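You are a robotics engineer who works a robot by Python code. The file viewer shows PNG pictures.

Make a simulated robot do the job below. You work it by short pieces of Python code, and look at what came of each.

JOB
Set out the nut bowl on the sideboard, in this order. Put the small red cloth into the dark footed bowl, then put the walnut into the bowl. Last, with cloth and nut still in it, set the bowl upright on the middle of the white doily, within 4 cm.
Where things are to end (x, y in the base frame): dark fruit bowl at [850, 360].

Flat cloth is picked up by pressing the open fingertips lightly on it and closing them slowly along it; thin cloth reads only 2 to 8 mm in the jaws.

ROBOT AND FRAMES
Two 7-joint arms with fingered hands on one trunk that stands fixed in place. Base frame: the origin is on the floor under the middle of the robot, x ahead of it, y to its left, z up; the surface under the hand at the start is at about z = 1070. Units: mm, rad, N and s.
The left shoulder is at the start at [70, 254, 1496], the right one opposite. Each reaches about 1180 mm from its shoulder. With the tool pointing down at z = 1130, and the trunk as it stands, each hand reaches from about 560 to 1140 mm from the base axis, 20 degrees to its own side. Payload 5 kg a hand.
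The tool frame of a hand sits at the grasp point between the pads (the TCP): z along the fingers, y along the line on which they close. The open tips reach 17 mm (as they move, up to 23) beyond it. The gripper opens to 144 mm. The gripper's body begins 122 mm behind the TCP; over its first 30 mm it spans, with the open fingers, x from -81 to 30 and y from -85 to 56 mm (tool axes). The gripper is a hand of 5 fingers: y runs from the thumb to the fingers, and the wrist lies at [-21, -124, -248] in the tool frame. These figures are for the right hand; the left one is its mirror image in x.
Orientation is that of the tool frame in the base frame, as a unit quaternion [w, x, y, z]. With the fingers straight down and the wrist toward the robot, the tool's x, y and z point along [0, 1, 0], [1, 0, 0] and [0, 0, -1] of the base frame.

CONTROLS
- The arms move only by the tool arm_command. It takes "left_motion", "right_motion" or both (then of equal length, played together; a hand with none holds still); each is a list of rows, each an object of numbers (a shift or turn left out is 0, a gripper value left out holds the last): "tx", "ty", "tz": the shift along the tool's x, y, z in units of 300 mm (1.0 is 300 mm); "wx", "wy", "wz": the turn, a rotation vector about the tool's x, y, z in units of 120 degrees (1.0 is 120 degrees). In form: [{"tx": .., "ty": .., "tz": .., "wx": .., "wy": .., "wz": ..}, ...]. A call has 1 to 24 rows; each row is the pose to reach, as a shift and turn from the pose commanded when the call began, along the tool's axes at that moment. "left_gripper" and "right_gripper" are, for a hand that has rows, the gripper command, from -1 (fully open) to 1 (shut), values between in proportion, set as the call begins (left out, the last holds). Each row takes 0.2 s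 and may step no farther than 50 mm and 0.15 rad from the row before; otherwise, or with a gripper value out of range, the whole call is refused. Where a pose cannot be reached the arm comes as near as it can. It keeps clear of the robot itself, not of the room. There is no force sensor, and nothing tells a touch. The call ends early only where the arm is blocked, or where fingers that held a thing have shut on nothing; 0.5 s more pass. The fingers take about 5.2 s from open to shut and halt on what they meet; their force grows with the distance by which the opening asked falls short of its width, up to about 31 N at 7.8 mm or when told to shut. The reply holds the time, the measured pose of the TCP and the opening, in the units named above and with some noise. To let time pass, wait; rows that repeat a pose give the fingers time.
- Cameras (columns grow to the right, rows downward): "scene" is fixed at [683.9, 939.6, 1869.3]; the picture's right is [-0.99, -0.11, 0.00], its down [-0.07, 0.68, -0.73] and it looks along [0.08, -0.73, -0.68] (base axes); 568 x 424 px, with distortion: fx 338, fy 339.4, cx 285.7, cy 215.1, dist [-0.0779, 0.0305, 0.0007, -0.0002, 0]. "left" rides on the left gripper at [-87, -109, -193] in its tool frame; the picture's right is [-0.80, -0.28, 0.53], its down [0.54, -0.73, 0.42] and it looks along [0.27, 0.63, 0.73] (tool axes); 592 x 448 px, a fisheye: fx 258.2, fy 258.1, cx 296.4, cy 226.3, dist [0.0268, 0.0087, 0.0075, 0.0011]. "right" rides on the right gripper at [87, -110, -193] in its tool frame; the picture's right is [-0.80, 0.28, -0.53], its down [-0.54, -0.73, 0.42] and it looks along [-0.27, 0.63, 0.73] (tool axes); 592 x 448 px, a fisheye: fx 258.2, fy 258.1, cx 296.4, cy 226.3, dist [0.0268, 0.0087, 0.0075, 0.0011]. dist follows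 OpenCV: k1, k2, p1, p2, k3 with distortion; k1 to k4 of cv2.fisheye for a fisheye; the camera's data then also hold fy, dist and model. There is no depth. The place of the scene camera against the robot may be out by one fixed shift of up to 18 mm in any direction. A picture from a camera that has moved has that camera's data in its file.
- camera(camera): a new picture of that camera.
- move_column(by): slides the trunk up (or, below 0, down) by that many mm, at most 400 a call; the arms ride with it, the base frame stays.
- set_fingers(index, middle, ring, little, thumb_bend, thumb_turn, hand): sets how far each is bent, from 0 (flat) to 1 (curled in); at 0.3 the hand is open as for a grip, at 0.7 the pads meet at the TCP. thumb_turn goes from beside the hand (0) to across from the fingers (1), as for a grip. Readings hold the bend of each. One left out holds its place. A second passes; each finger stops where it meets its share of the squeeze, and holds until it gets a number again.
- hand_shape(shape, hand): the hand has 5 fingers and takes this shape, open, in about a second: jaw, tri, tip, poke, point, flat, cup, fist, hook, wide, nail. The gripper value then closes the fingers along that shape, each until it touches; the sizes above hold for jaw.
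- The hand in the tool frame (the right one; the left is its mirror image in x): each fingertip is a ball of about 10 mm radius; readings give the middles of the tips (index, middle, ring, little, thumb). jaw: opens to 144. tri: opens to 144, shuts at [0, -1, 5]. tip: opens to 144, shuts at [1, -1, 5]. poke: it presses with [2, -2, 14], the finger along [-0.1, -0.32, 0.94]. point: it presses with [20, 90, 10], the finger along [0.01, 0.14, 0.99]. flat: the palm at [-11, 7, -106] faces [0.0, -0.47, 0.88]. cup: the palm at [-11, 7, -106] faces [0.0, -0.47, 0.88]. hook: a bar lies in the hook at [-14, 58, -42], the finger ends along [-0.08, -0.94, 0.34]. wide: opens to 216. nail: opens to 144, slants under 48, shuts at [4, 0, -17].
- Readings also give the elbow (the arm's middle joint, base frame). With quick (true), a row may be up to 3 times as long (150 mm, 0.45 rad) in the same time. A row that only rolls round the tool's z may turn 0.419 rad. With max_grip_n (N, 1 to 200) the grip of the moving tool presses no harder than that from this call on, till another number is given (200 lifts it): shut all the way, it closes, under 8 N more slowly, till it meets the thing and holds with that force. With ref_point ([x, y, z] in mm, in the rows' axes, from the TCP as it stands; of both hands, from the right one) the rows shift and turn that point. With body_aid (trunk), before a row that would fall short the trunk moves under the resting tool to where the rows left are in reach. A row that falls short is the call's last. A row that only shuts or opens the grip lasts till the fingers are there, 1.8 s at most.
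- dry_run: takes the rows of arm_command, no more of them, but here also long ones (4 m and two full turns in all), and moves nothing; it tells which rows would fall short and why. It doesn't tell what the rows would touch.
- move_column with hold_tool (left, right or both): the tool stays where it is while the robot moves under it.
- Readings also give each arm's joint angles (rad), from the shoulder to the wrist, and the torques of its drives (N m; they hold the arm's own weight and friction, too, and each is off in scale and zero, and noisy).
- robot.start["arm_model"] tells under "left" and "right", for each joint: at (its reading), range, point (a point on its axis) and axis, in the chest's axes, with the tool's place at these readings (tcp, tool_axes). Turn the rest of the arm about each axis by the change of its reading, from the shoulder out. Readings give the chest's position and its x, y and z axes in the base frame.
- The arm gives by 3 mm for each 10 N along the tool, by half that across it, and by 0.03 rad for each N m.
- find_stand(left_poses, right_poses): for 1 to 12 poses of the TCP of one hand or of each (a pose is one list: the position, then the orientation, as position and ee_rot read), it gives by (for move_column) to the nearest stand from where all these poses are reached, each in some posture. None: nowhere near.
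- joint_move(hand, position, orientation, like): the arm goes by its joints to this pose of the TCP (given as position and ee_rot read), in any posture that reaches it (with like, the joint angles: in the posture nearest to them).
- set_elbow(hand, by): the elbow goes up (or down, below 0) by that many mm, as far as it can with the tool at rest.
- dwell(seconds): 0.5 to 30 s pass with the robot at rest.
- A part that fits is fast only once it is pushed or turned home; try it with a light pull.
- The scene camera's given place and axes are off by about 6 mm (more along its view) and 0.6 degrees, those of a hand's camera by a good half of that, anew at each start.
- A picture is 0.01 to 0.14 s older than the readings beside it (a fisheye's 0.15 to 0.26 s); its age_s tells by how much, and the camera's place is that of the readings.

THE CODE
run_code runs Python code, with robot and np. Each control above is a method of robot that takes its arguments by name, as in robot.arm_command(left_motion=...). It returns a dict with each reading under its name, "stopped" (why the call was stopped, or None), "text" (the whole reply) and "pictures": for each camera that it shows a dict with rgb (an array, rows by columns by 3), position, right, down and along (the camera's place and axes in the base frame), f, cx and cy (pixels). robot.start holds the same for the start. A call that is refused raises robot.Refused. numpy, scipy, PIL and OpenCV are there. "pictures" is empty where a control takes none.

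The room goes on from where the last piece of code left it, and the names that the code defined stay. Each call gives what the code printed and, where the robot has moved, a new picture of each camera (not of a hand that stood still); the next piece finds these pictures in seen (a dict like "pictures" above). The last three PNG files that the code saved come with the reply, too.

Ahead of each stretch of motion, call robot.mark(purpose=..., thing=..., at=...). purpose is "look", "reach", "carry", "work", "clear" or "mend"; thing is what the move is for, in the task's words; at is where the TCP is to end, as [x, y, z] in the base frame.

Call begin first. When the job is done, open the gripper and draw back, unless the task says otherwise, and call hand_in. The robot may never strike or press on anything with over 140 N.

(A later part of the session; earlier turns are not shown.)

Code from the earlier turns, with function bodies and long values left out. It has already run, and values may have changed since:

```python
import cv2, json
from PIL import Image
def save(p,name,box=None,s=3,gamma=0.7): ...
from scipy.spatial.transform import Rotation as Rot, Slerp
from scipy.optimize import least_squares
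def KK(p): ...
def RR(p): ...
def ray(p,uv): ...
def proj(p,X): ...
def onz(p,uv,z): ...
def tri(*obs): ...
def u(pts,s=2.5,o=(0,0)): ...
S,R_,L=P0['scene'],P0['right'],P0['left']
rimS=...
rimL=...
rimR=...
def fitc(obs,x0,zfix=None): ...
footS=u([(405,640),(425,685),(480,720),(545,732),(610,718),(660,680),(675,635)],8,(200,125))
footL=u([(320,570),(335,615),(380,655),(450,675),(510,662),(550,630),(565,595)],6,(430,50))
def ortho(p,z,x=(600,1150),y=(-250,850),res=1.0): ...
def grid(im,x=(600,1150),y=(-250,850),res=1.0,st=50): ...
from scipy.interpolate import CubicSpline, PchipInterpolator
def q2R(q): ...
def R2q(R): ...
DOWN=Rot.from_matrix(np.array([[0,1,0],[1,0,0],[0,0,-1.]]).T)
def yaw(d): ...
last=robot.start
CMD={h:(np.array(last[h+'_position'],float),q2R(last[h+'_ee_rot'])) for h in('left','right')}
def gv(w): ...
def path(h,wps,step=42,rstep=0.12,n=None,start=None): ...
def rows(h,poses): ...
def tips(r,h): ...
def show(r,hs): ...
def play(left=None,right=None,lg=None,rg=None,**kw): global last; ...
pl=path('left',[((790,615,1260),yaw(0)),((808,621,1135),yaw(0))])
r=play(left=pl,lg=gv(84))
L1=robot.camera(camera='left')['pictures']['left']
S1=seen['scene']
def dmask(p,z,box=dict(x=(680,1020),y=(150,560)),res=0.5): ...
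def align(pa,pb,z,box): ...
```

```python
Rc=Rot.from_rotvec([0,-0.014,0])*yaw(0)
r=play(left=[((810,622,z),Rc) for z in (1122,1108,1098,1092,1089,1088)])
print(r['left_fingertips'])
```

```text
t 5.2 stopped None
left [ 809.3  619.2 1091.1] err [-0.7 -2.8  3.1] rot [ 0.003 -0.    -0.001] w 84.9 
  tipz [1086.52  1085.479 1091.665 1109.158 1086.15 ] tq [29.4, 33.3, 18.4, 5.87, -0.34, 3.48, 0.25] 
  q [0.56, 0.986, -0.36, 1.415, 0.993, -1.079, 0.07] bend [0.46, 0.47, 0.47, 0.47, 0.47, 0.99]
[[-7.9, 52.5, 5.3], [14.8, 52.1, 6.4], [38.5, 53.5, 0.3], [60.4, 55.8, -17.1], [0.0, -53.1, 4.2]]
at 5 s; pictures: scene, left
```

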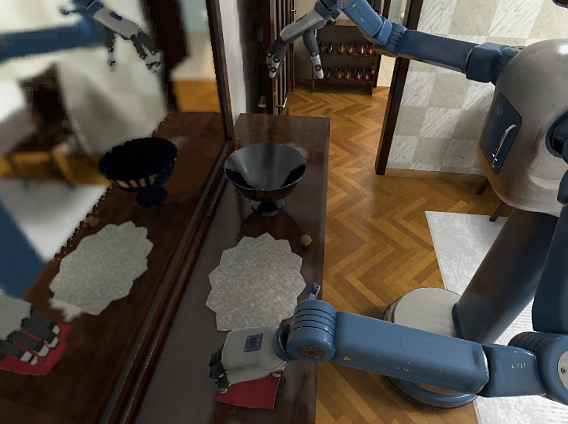

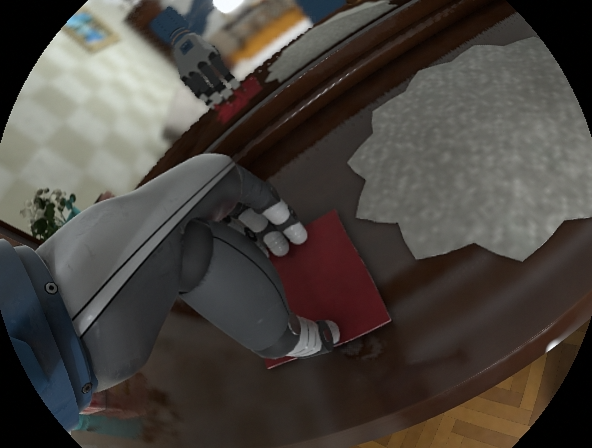

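```python
r=play(left=[((810,622,z),Rc) for z in (1086,1084)])
print(r['left_fingertips'])
save(robot.camera(camera='left')['pictures']['left'],'b.png',(220,180,440,400),5)
```

```text
t 5.8 stopped None
left [ 808.3  620.5 1090.1] err [-1.7 -1.5  6.1] rot [ 0.003 -0.    -0.001] w 85.0 
  tipz [1085.52  1085.77  1090.665 1108.158 1085.15 ] tq [26.73, 31.45, 15.58, 4.52, -0.44, 2.49, 0.13] 
  q [0.56, 0.983, -0.361, 1.41, 0.991, -1.075, 0.066] bend [0.46, 0.47, 0.47, 0.47, 0.47, 1.0]
[[-7.9, 52.5, 5.3], [14.6, 51.5, 5.1], [38.5, 53.5, 0.3], [60.4, 55.8, -17.1], [0.0, -53.1, 4.2]]
at 6 s; pictures: scene, b.png
```

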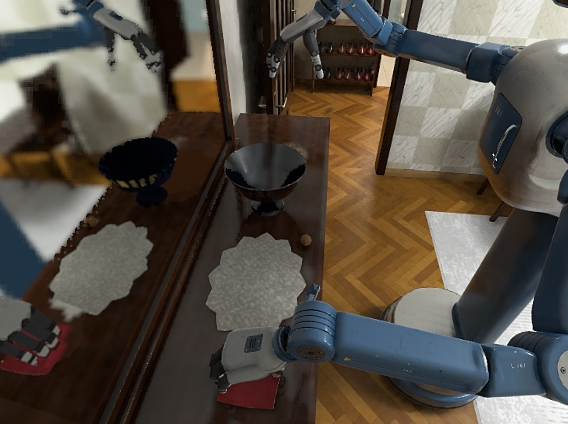

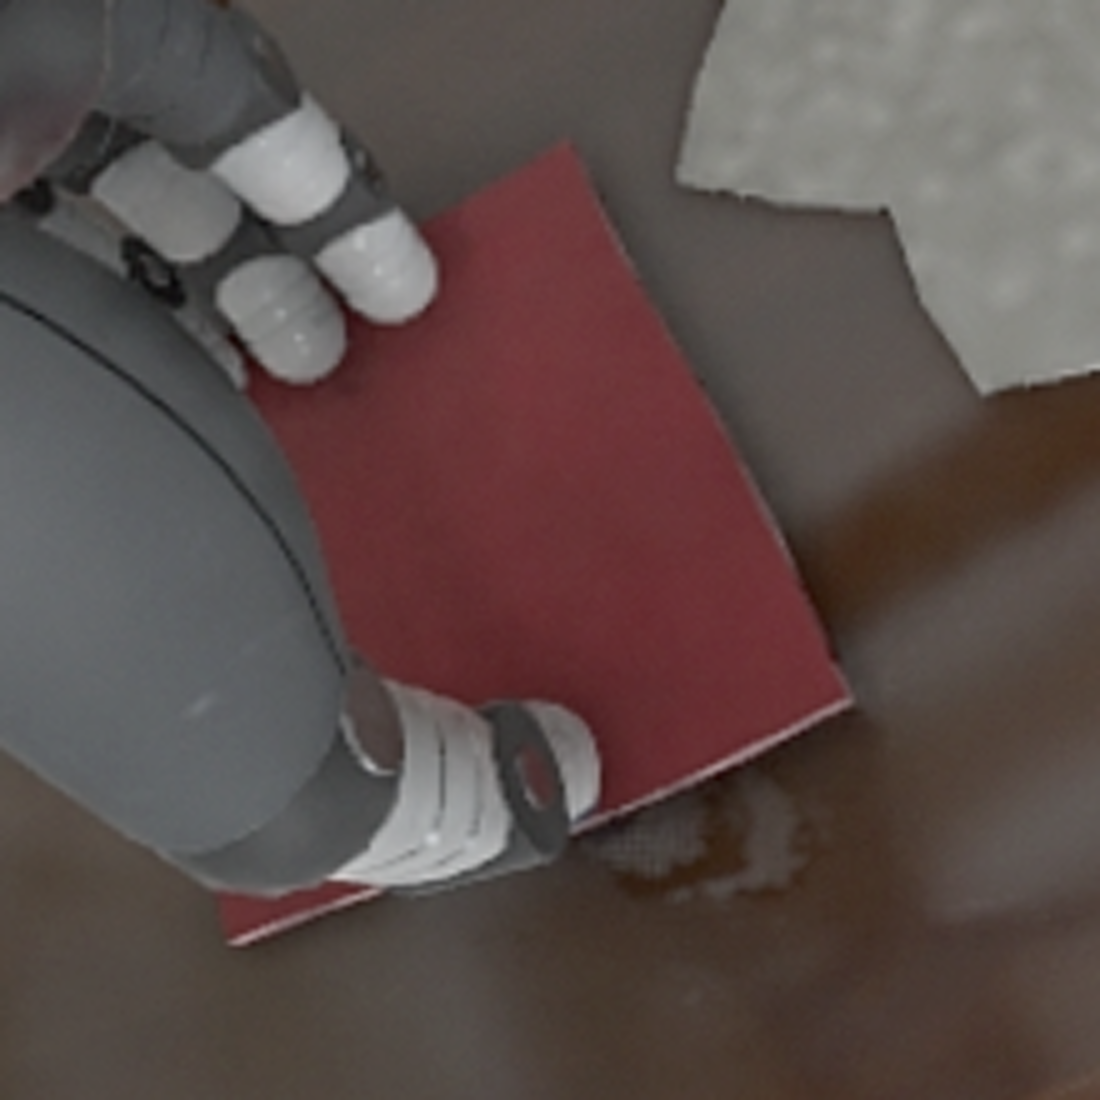

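```python
r=play(left=[((810,622,1084.5),Rc)]*14,lg=1)
print(r['left_fingertips'])
save(robot.camera(camera='left')['pictures']['left'],'b.png',(220,180,440,400),5)
```

```text
t 12.1 stopped None
left [ 808.3  621.4 1090.9] err [-1.7 -0.6  6.4] rot [ 0.001 -0.002  0.   ] w 0.0 
  tipz [1084.373 1085.205 1089.694 1107.681 1085.672] tq [25.94, 29.41, 14.62, 4.97, 0.03, 2.23, 0.24] 
  q [0.56, 0.984, -0.36, 1.412, 0.99, -1.075, 0.068] bend [0.67, 0.71, 0.71, 0.71, 0.69, 1.0]
[[-14.2, 5.9, 6.6], [15.6, 5.3, 5.8], [38.7, 2.5, 1.3], [62.1, 6.1, -16.6], [-2.2, -14.5, 5.0]]
at 12 s; pictures: scene, left, b.png
```

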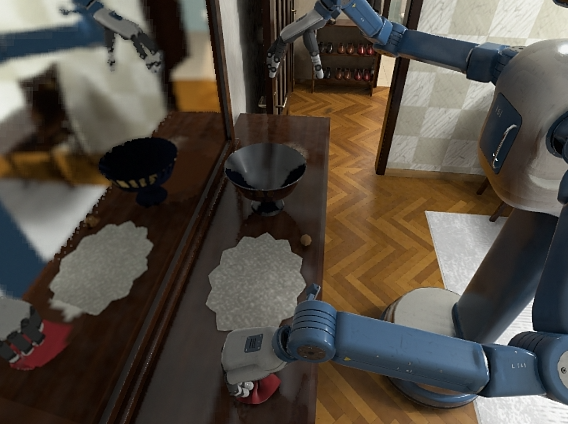

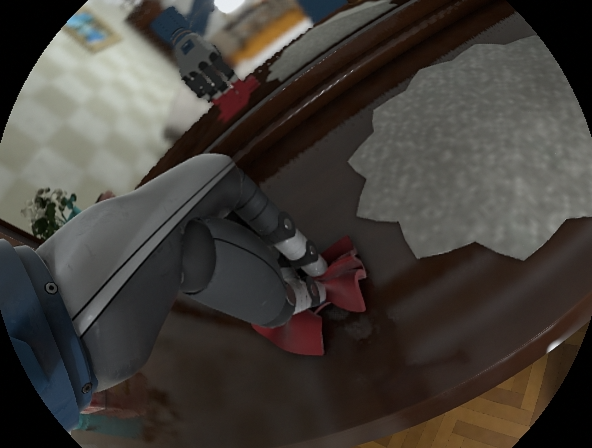

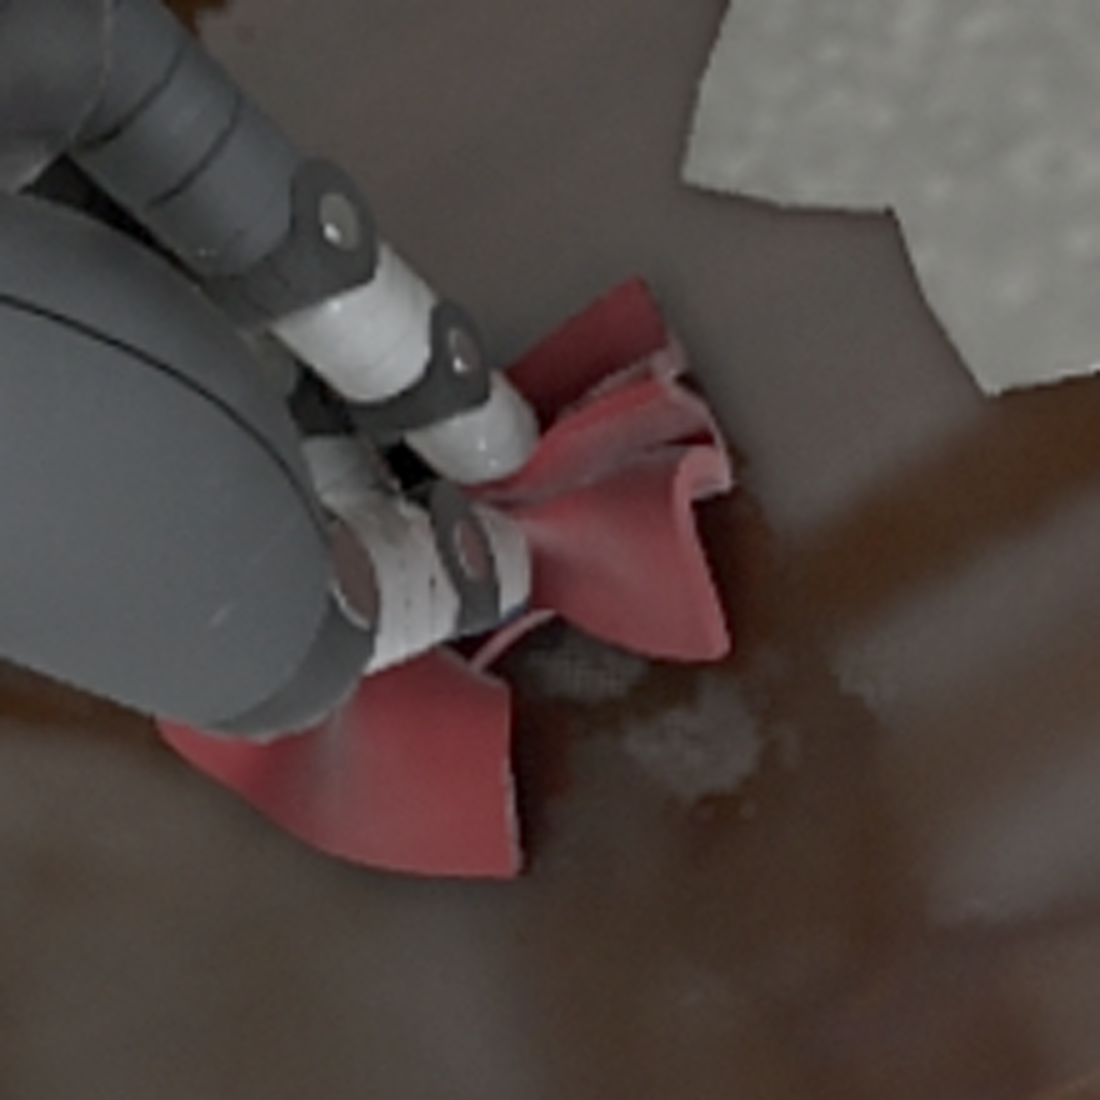

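```python
robot.mark(purpose='carry',thing='small red cloth',at=[866,24,1195])
pl=path('left',[((810,620,1130),yaw(0)),((816,585,1215),yaw(-3))],step=35)
r=play(left=pl)
L2=robot.camera(camera='left')['pictures']['left']
save(L2,'b.png',(220,180,440,400),4)
# bowl profile overlay
B=np.array([869.2,28.9])
def circ(c,r,z,n=72): a=np.linspace(0,2*np.pi,n); return np.c_[c[0]+r*np.cos(a),c[1]+r*np.sin(a),np.full(n,z)]
def over(p,curves,name,box,s,gamma=0.6,pts=()):
    im=p['rgb'][box[1]:box[3],box[0]:box[2]]; im=(255*(im/255.)**gamma).astype(np.uint8); im=cv2.resize(im,None,fx=s,fy=s,interpolation=cv2.INTER_CUBIC)
    cols=[(0,255,0),(255,255,0),(0,255,255),(255,0,255),(255,128,0),(255,255,255)]
    for i,c in enumerate(curves):
        uv=(proj(p,c)-box[:2]+.5)*s-.5
        for x in uv: cv2.circle(im,(int(x[0]),int(x[1])),1,cols[i%6],-1)
    for X in pts:
        x=(proj(p,X)[0]-box[:2]+.5)*s-.5; cv2.circle(im,(int(x[0]),int(x[1])),4,(255,0,0),-1)
    Image.fromarray(im).save(name)
over(L,[circ(B,133,1249.5),circ(B,112,1210),circ(B,88,1172),circ(B,60,1150),circ(B,59,1072)],'a.png',(350,15,580,180),6)
pl=path('left',[((835,380,1320),yaw(-12)),((860,110,1335),yaw(-24)),((866,26,1290),yaw(-28)),((866,24,1195),yaw(-28))])
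print(len(pl),robot.dry_run(left_motion=rows('left',pl))['text'])
```

```text
t 13.9 stopped None
left [ 813.5  583.1 1218.2] err [-2.5 -1.9  3.2] rot [0.004 0.001 0.004] w 0.0 
  tipz [1211.125 1212.658 1218.164 1235.052 1213.006] tq [31.13, 27.55, 18.6, 4.79, -0.37, 3.45, 0.22] 
  q [0.742, 0.995, -0.37, 1.504, 1.023, -1.311, 0.096] bend [0.67, 0.71, 0.71, 0.71, 0.7, 1.0]
19 every row is in reach
left fingertips at the last pose, as now bent (base frame): [[863.0, 7.0, 1190.0], [874.0, 34.0, 1191.0], [883.0, 56.0, 1196.0], [897.0, 73.0, 1214.0], [850.0, 26.0, 1192.0]]
at 14 s; pictures: scene, left, b.png, a.png
```

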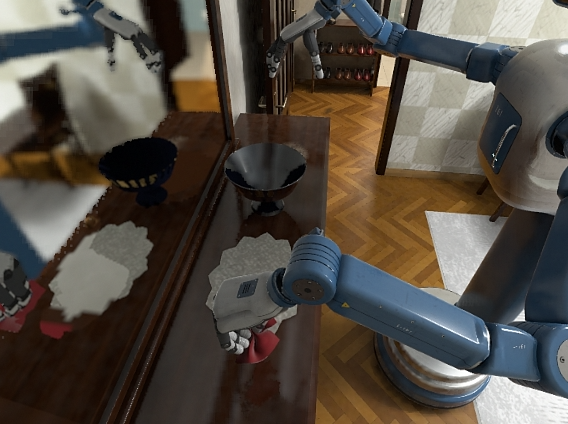

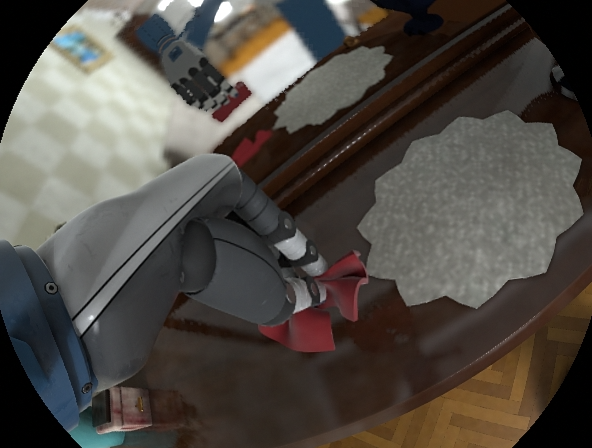

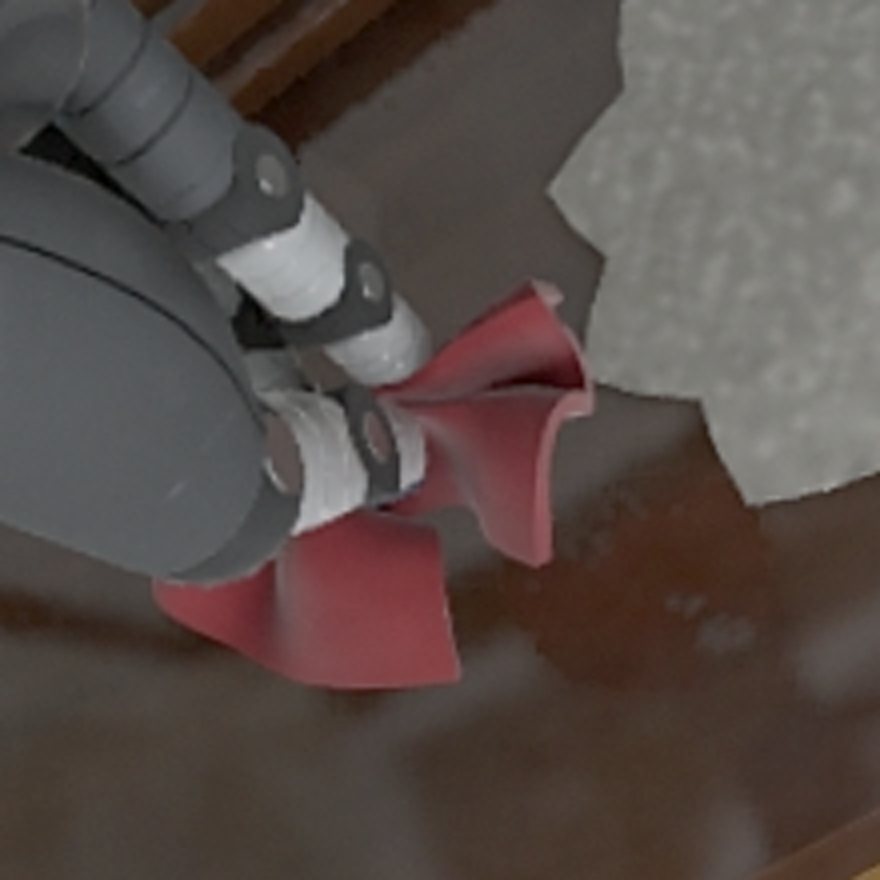

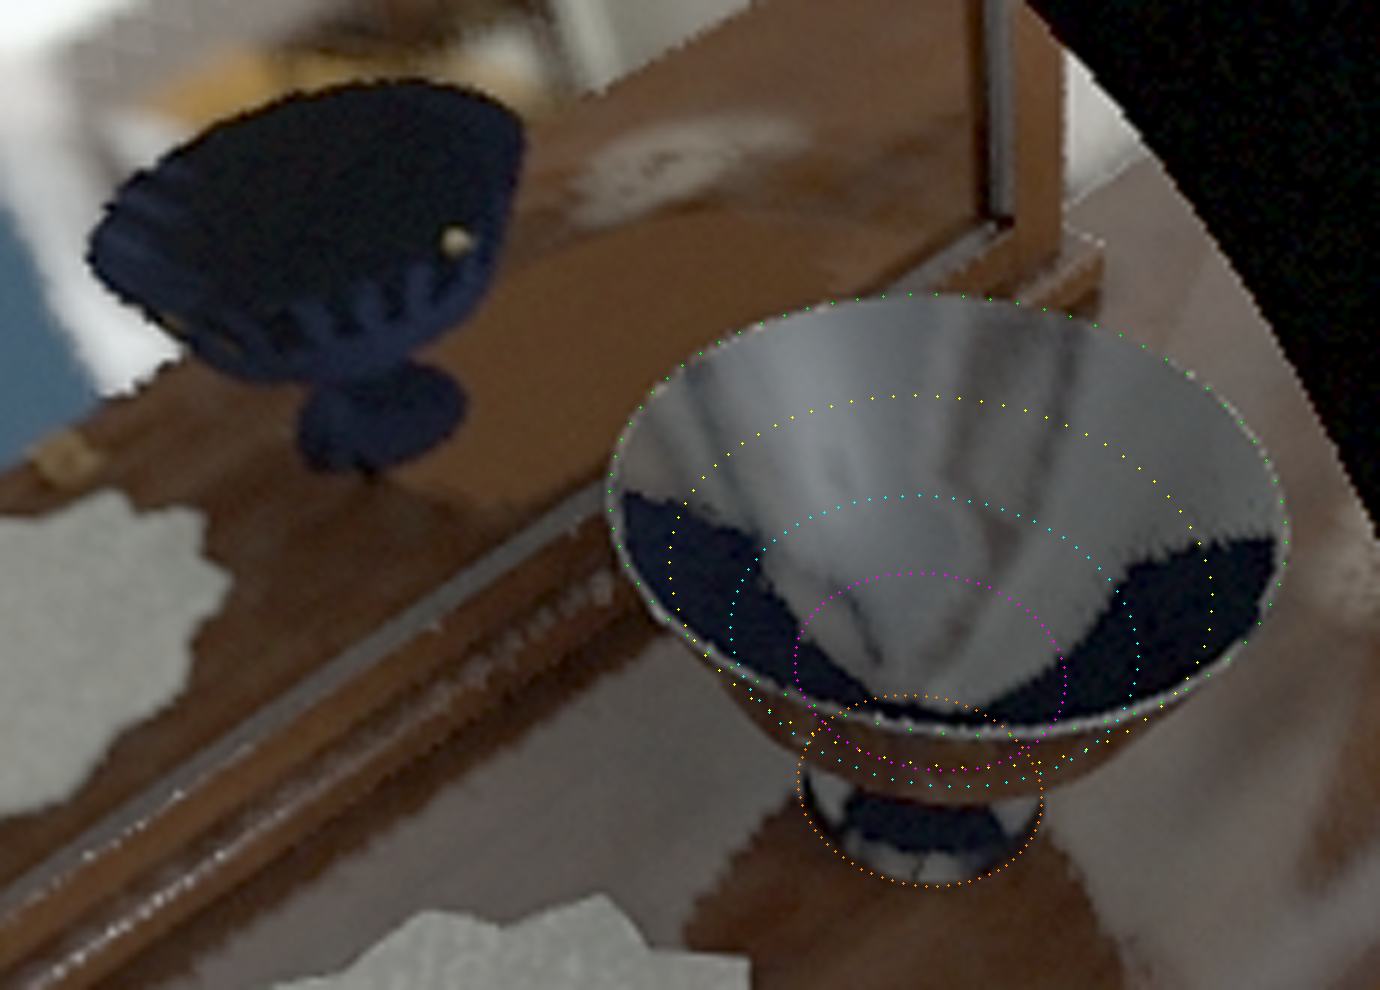

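```python
pl=path('left',[((835,380,1320),yaw(-12)),((860,110,1335),yaw(-24)),((867,28,1290),yaw(-28)),((867,26,1195),yaw(-28))])
r=play(left=pl)
R3=robot.camera(camera='right')['pictures']['right']; L3=robot.camera(camera='left')['pictures']['left']
save(R3,'a.png',(0,60,260,320),4); over(L3,[circ(B,133,1249.5)],'b.png',(0,0,592,448),2)
```

```text
t 18.7 stopped None
left [ 863.2   28.  1197. ] err [-3.8  2.   2. ] rot [ 0.004 -0.002  0.   ] w 0.0 
  tipz [1189.934 1192.47  1196.976 1213.879 1191.879] tq [40.57, -0.68, 15.67, 6.11, -0.69, 3.25, 0.19] 
  q [1.021, 0.333, -0.817, 1.527, 0.742, -1.407, 0.321] bend [0.67, 0.71, 0.71, 0.71, 0.7, 1.0]
at 19 s; pictures: scene, left, a.png, b.png
```

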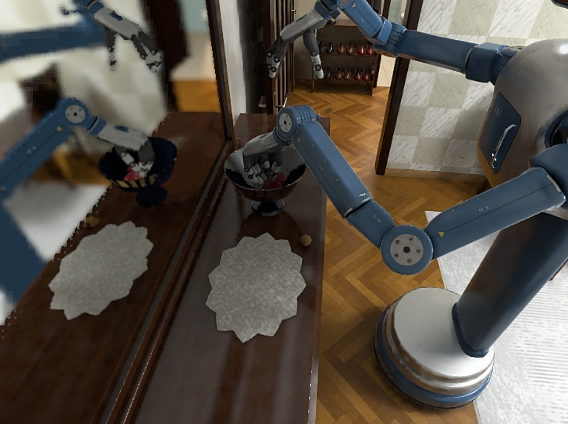

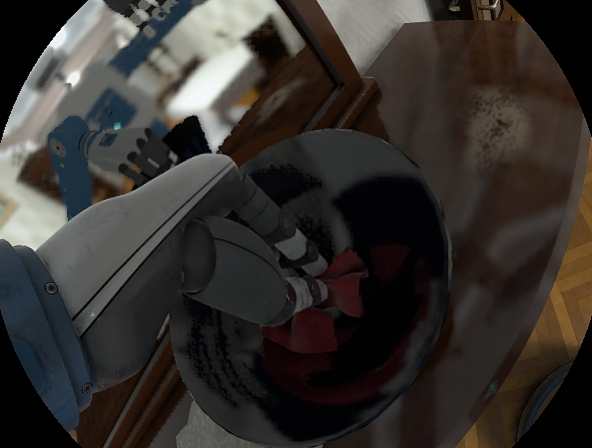

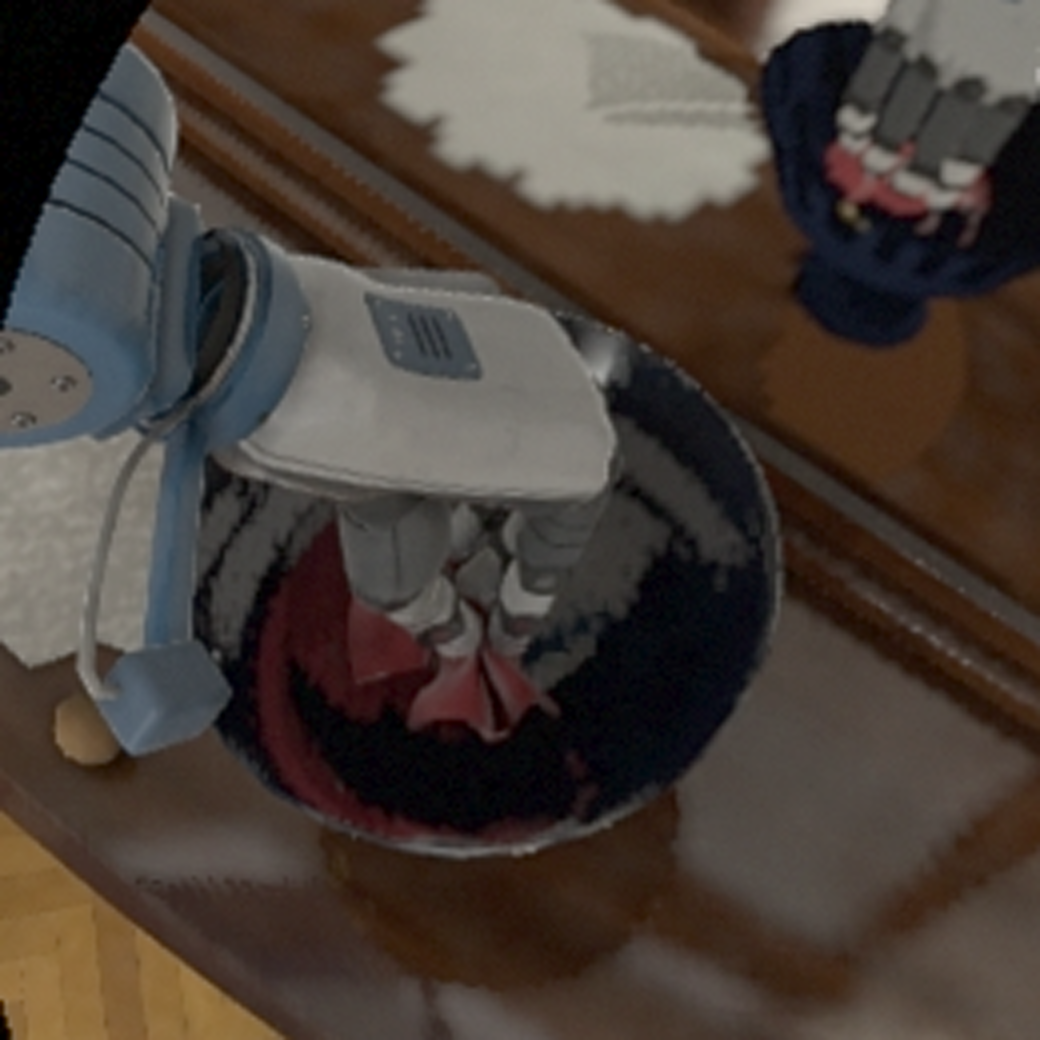

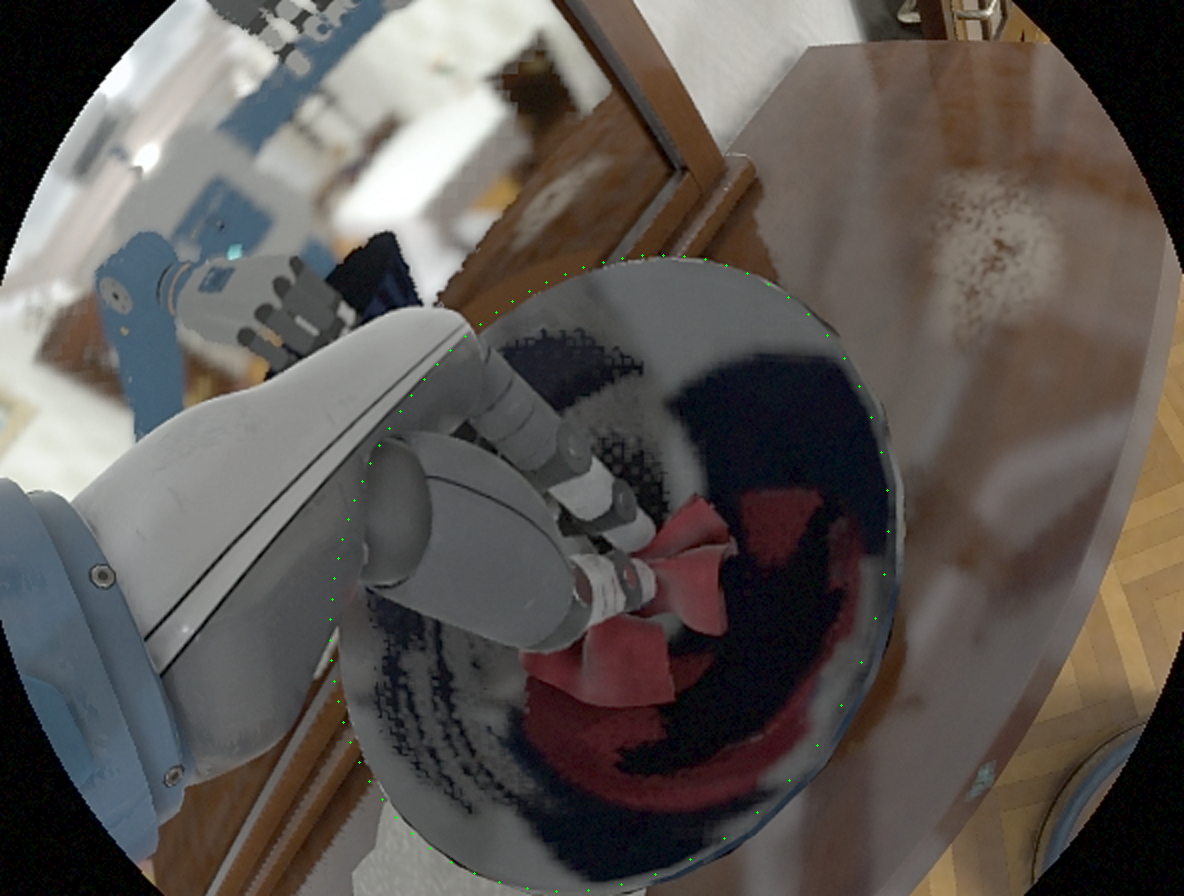

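```python
robot.mark(purpose='clear',thing='small red cloth',at=[867,26,1300])
r=play(left=[((868,25,z),yaw(-28)) for z in [1191,1188]+[1187]*10],lg=gv(74))
R3=robot.camera(camera='right')['pictures']['right']
save(R3,'a.png',(0,60,260,320),4)
print(tri((L,u((414,978),6,(430,50))),(R_,u((113,665),5,(0,110)))))
save(L,'b.png',(480,195,520,235),16); save(R_,'c.png',(3,223,43,263),16)
```

```text
t 21.2 stopped None
left [ 866.2   24.  1187.5] err [-1.8 -1.   0.5] rot [ 0.005 -0.001 -0.004] w 73.6 
  tipz [1181.992 1181.521 1188.345 1204.864 1183.466] tq [40.15, -0.68, 15.69, 6.58, -0.81, 3.23, 0.29] 
  q [1.014, 0.33, -0.822, 1.518, 0.735, -1.395, 0.318] bend [0.49, 0.49, 0.49, 0.49, 0.5, 1.0]
(array([ 719.247,  195.596, 1093.156]), [1.6, 1.6])
at 21 s; pictures: scene, left, a.png, b.png, c.png
```

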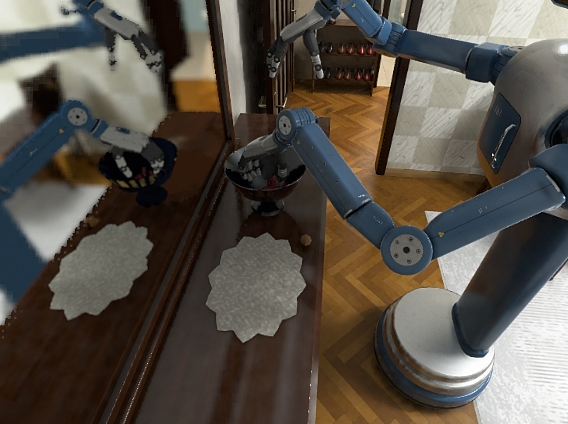

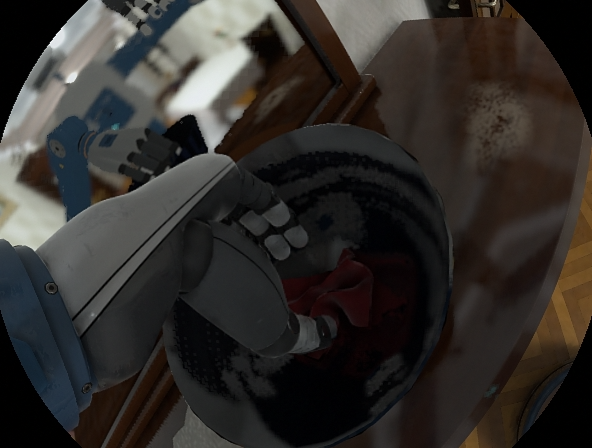

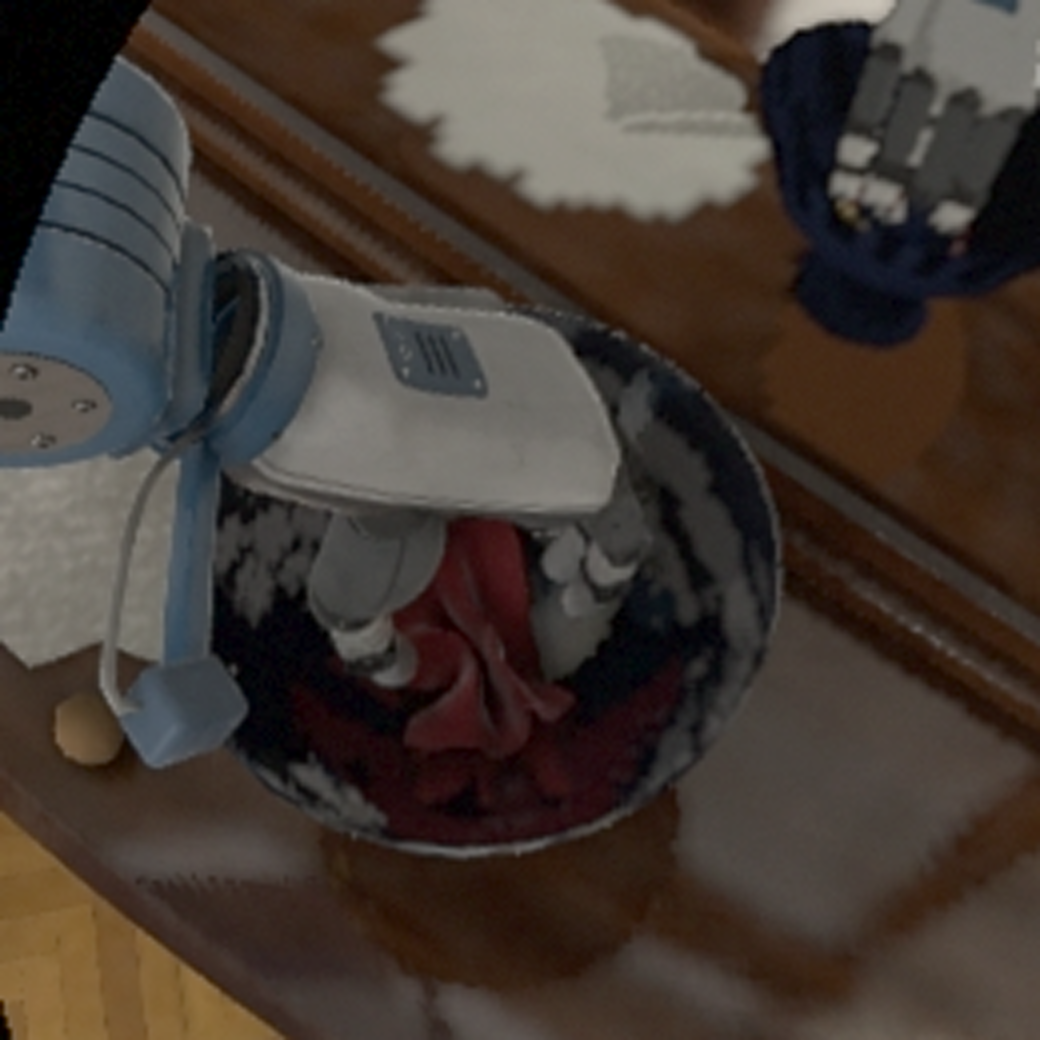

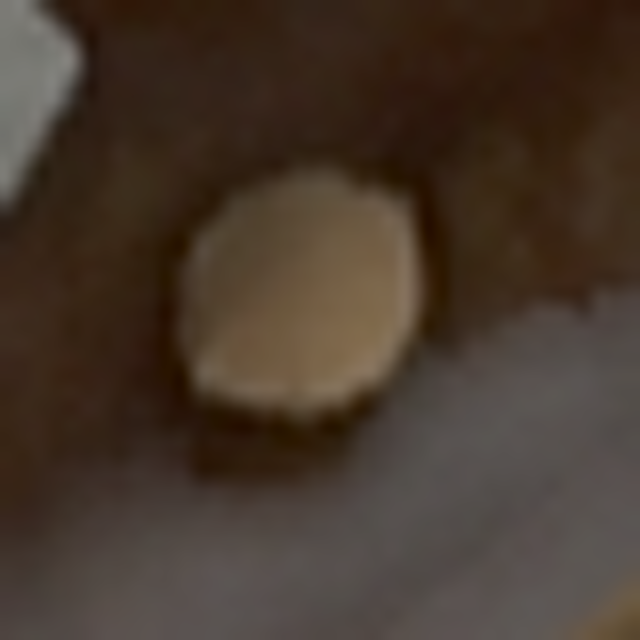

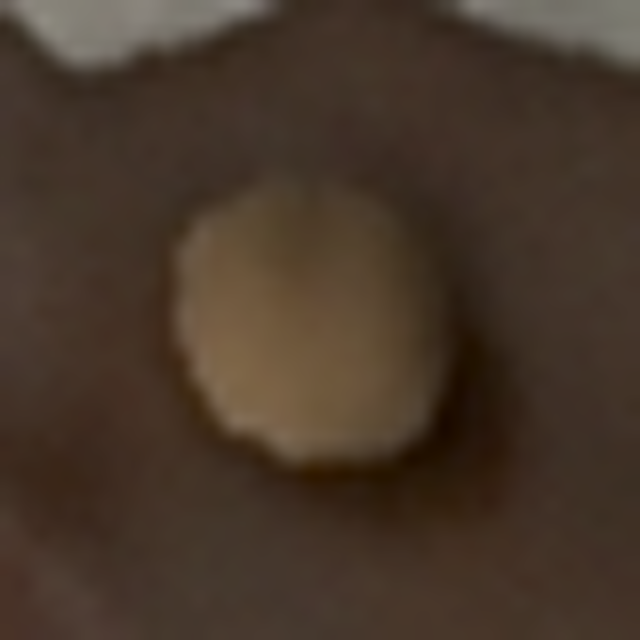

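```python
robot.mark(purpose='reach',thing='walnut',at=[719,194,1094])
pl=path('left',[((862,32,1280),yaw(-26)),((795,115,1310),yaw(-6)),((722,194,1275),yaw(13)),((719,195,1150),yaw(13))])
d=robot.dry_run(left_motion=rows('left',pl))['text'];print(len(pl),d)
assert 'every row' in d
r=play(left=pl)
L4=robot.camera(camera='left')['pictures']['left'];R4=robot.camera(camera='right')['pictures']['right']
over(L4,[],'b.png',(200,180,420,400),5,pts=[(719.2,195.6,1091)]+list(tips(r,'left')))
over(R4,[],'a.png',(0,110,220,320),5,pts=list(tips(r,'left')))
```

```text
14 every row is in reach
left fingertips at the last pose, as now bent (base frame): [[764.0, 196.0, 1147.0], [760.0, 220.0, 1146.0], [755.0, 242.0, 1152.0], [752.0, 264.0, 1169.0], [670.0, 183.0, 1148.0]]
t 25.0 stopped None
left [ 717.1  193.9 1150.4] err [-1.9 -1.1  0.4] rot [ 0.     0.    -0.002] w 73.6 
  tipz [1145.  1144.4 1151.1 1167.5 1146.3] tq [32.0, 8.48, 16.72, 4.24, -1.97, 1.46, 0.22] 
  q [0.826, 0.689, -0.871, 2.065, 0.497, -1.723, 1.14] bend [0.49, 0.49, 0.49, 0.49, 0.5, 1.0]
at 25 s; pictures: scene, left, b.png, a.png
```

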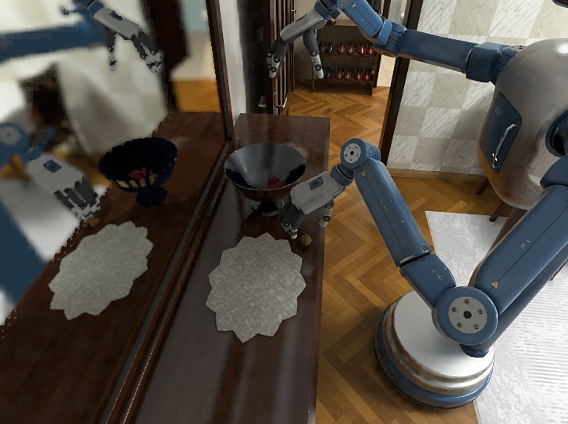

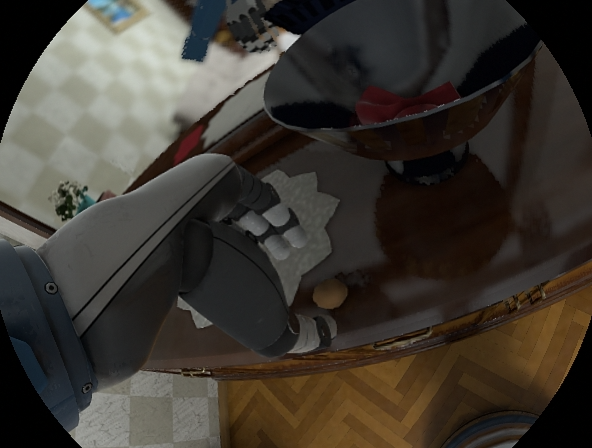

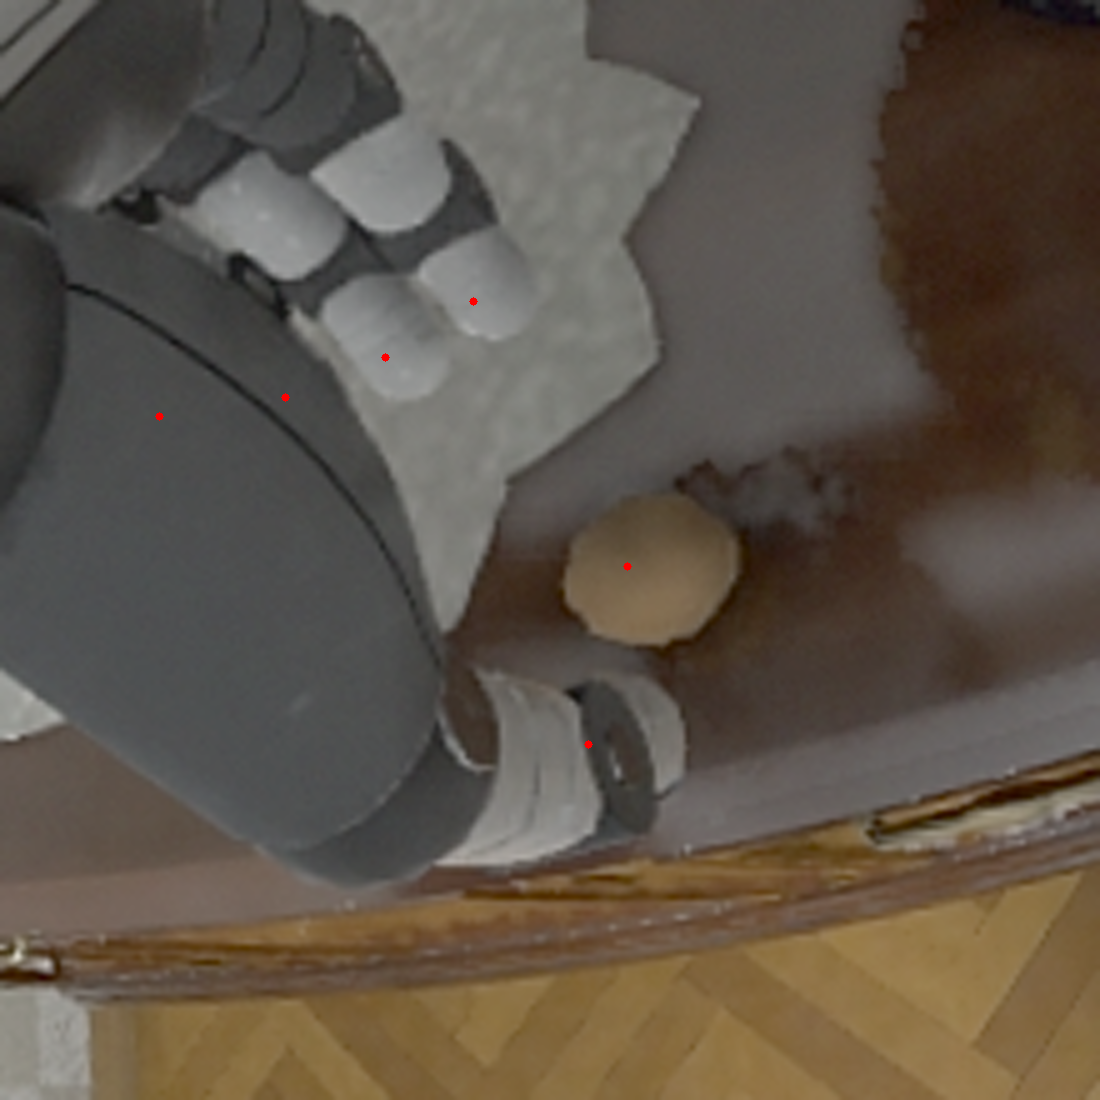

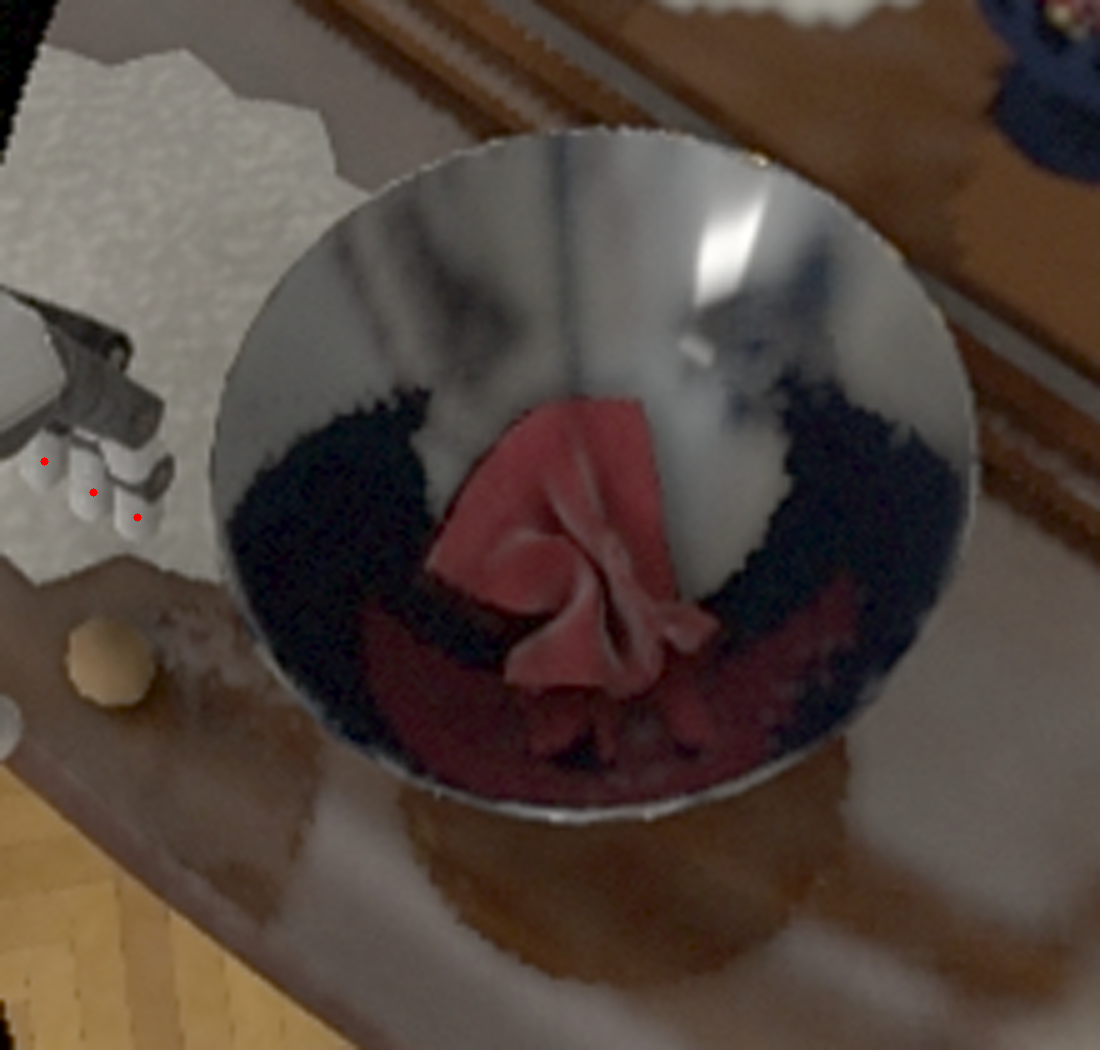

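```python
nl=u((651,569),5,(200,180)); nr=u((111,661),5,(0,110))
print(tri((L4,nl),(R4,nr)),tri((L4,nl-[2,-0.5]),(R4,nr)))
for z in (1087,1090): print(onz(L4,nl,z),onz(L4,nl-[2,-.5],z),onz(R4,nr,z),onz(L,u((414,978),6,(430,50))-[2,-.5],z))
over(L4,[circ(B,133,1249.5),circ(B,115,1210),circ(B,97,1172),circ(B,70,1145),circ(B,59,1072)],'a.png',(250,0,560,200),4.5)
```

```text
(array([ 718.759,  192.829, 1089.992]), [2.4, 2.4]) (array([ 719.455,  195.91 , 1086.473]), [1.4, 1.4])
[[ 718.322  191.782 1087.   ]] [[ 718.427  194.286 1087.   ]] [[ 720.072  197.103 1087.   ]] [[ 721.699  197.485 1087.   ]]
[[ 717.287  190.515 1090.   ]] [[ 717.391  192.989 1090.   ]] [[ 719.899  195.328 1090.   ]] [[ 720.713  198.778 1090.   ]]
at 25 s; pictures: a.png
```

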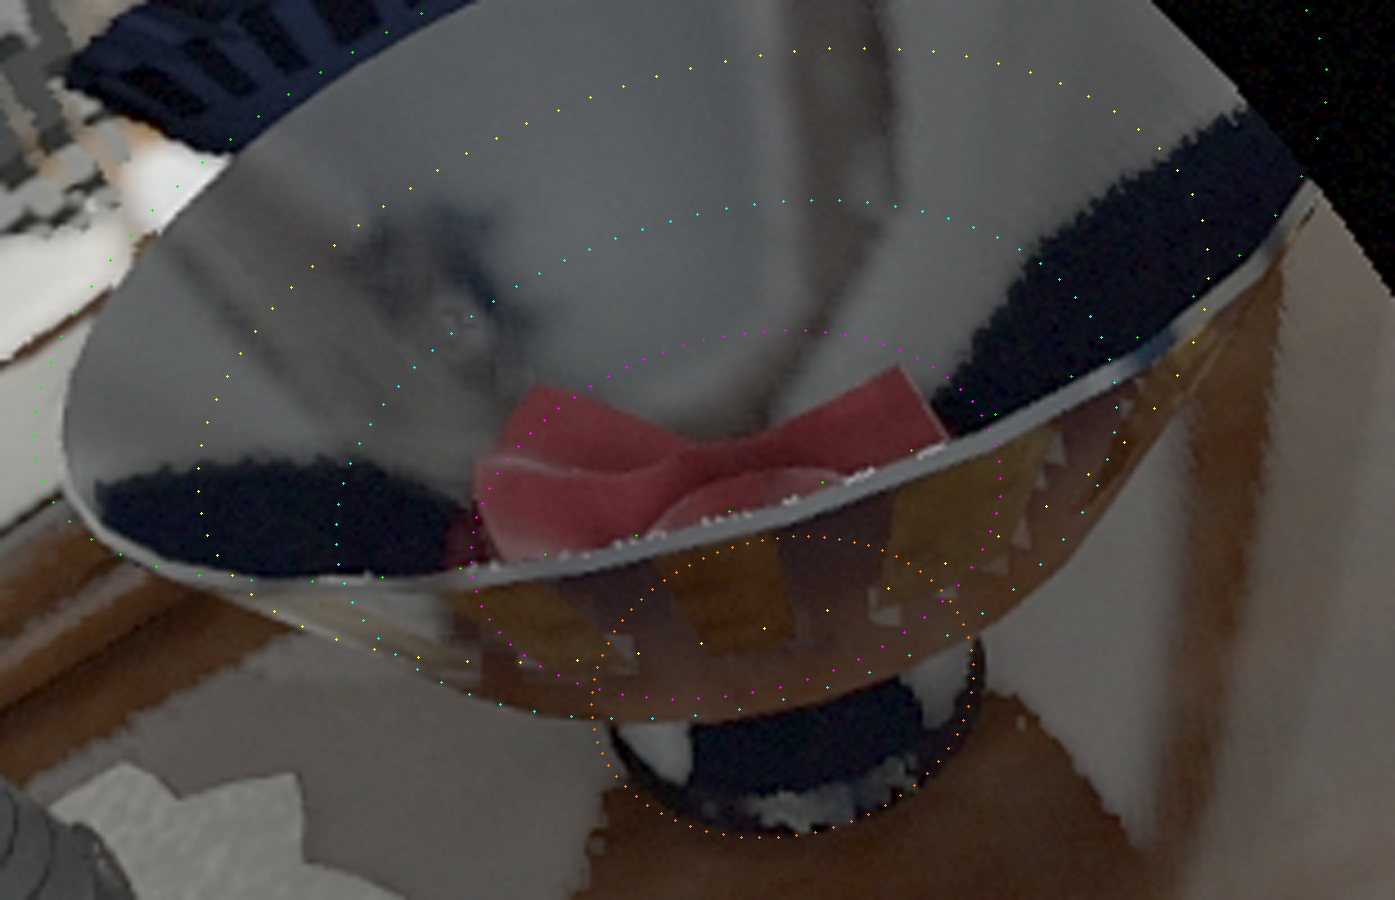

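```python
Rn=Rot.from_rotvec(yaw(13).apply([1,0,0])*-0.015)*yaw(13)
r=play(left=[((720,193,z),Rn) for z in (1138,1120,1104,1095,1091.5)],lg=gv(64))
assert 1089<r['left_position'][2]<1096
r=play(left=[((720,193,1091.5),Rn)],lg=1,max_grip_n=10)
print(r['left_fingertips'])
save(robot.camera(camera='left')['pictures']['left'],'b.png',(220,180,440,400),4)
```

```text
t 26.3 stopped None
left [ 717.4  190.2 1093.7] err [-2.6 -2.8  2.2] rot [-0.001 -0.002 -0.002] w 64.3 
  tipz [1089.431 1088.693 1094.449 1111.052 1088.763] tq [30.41, 9.73, 16.96, 5.64, -2.12, 1.63, 0.29] 
  q [0.759, 0.698, -0.923, 2.033, 0.41, -1.623, 1.169] bend [0.52, 0.52, 0.52, 0.52, 0.52, 1.0]
t 29.0 stopped None
left [ 717.7  190.1 1093.2] err [-2.3 -2.9  1.7] rot [-0.001 -0.002 -0.002] w 21.9 
  tipz [1088.59  1088.931 1092.04  1110.355 1088.061] tq [30.4, 9.39, 16.71, 5.58, -1.99, 1.45, 0.29] 
  q [0.757, 0.698, -0.923, 2.032, 0.41, -1.623, 1.171] bend [0.66, 0.64, 0.69, 0.68, 0.62, 1.0]
[[-7.6, 16.3, 4.9], [16.2, 21.4, 4.6], [39.1, 12.7, 1.3], [60.4, 16.2, -17.0], [-0.3, -26.1, 4.7]]
at 29 s; pictures: scene, left, b.png
```

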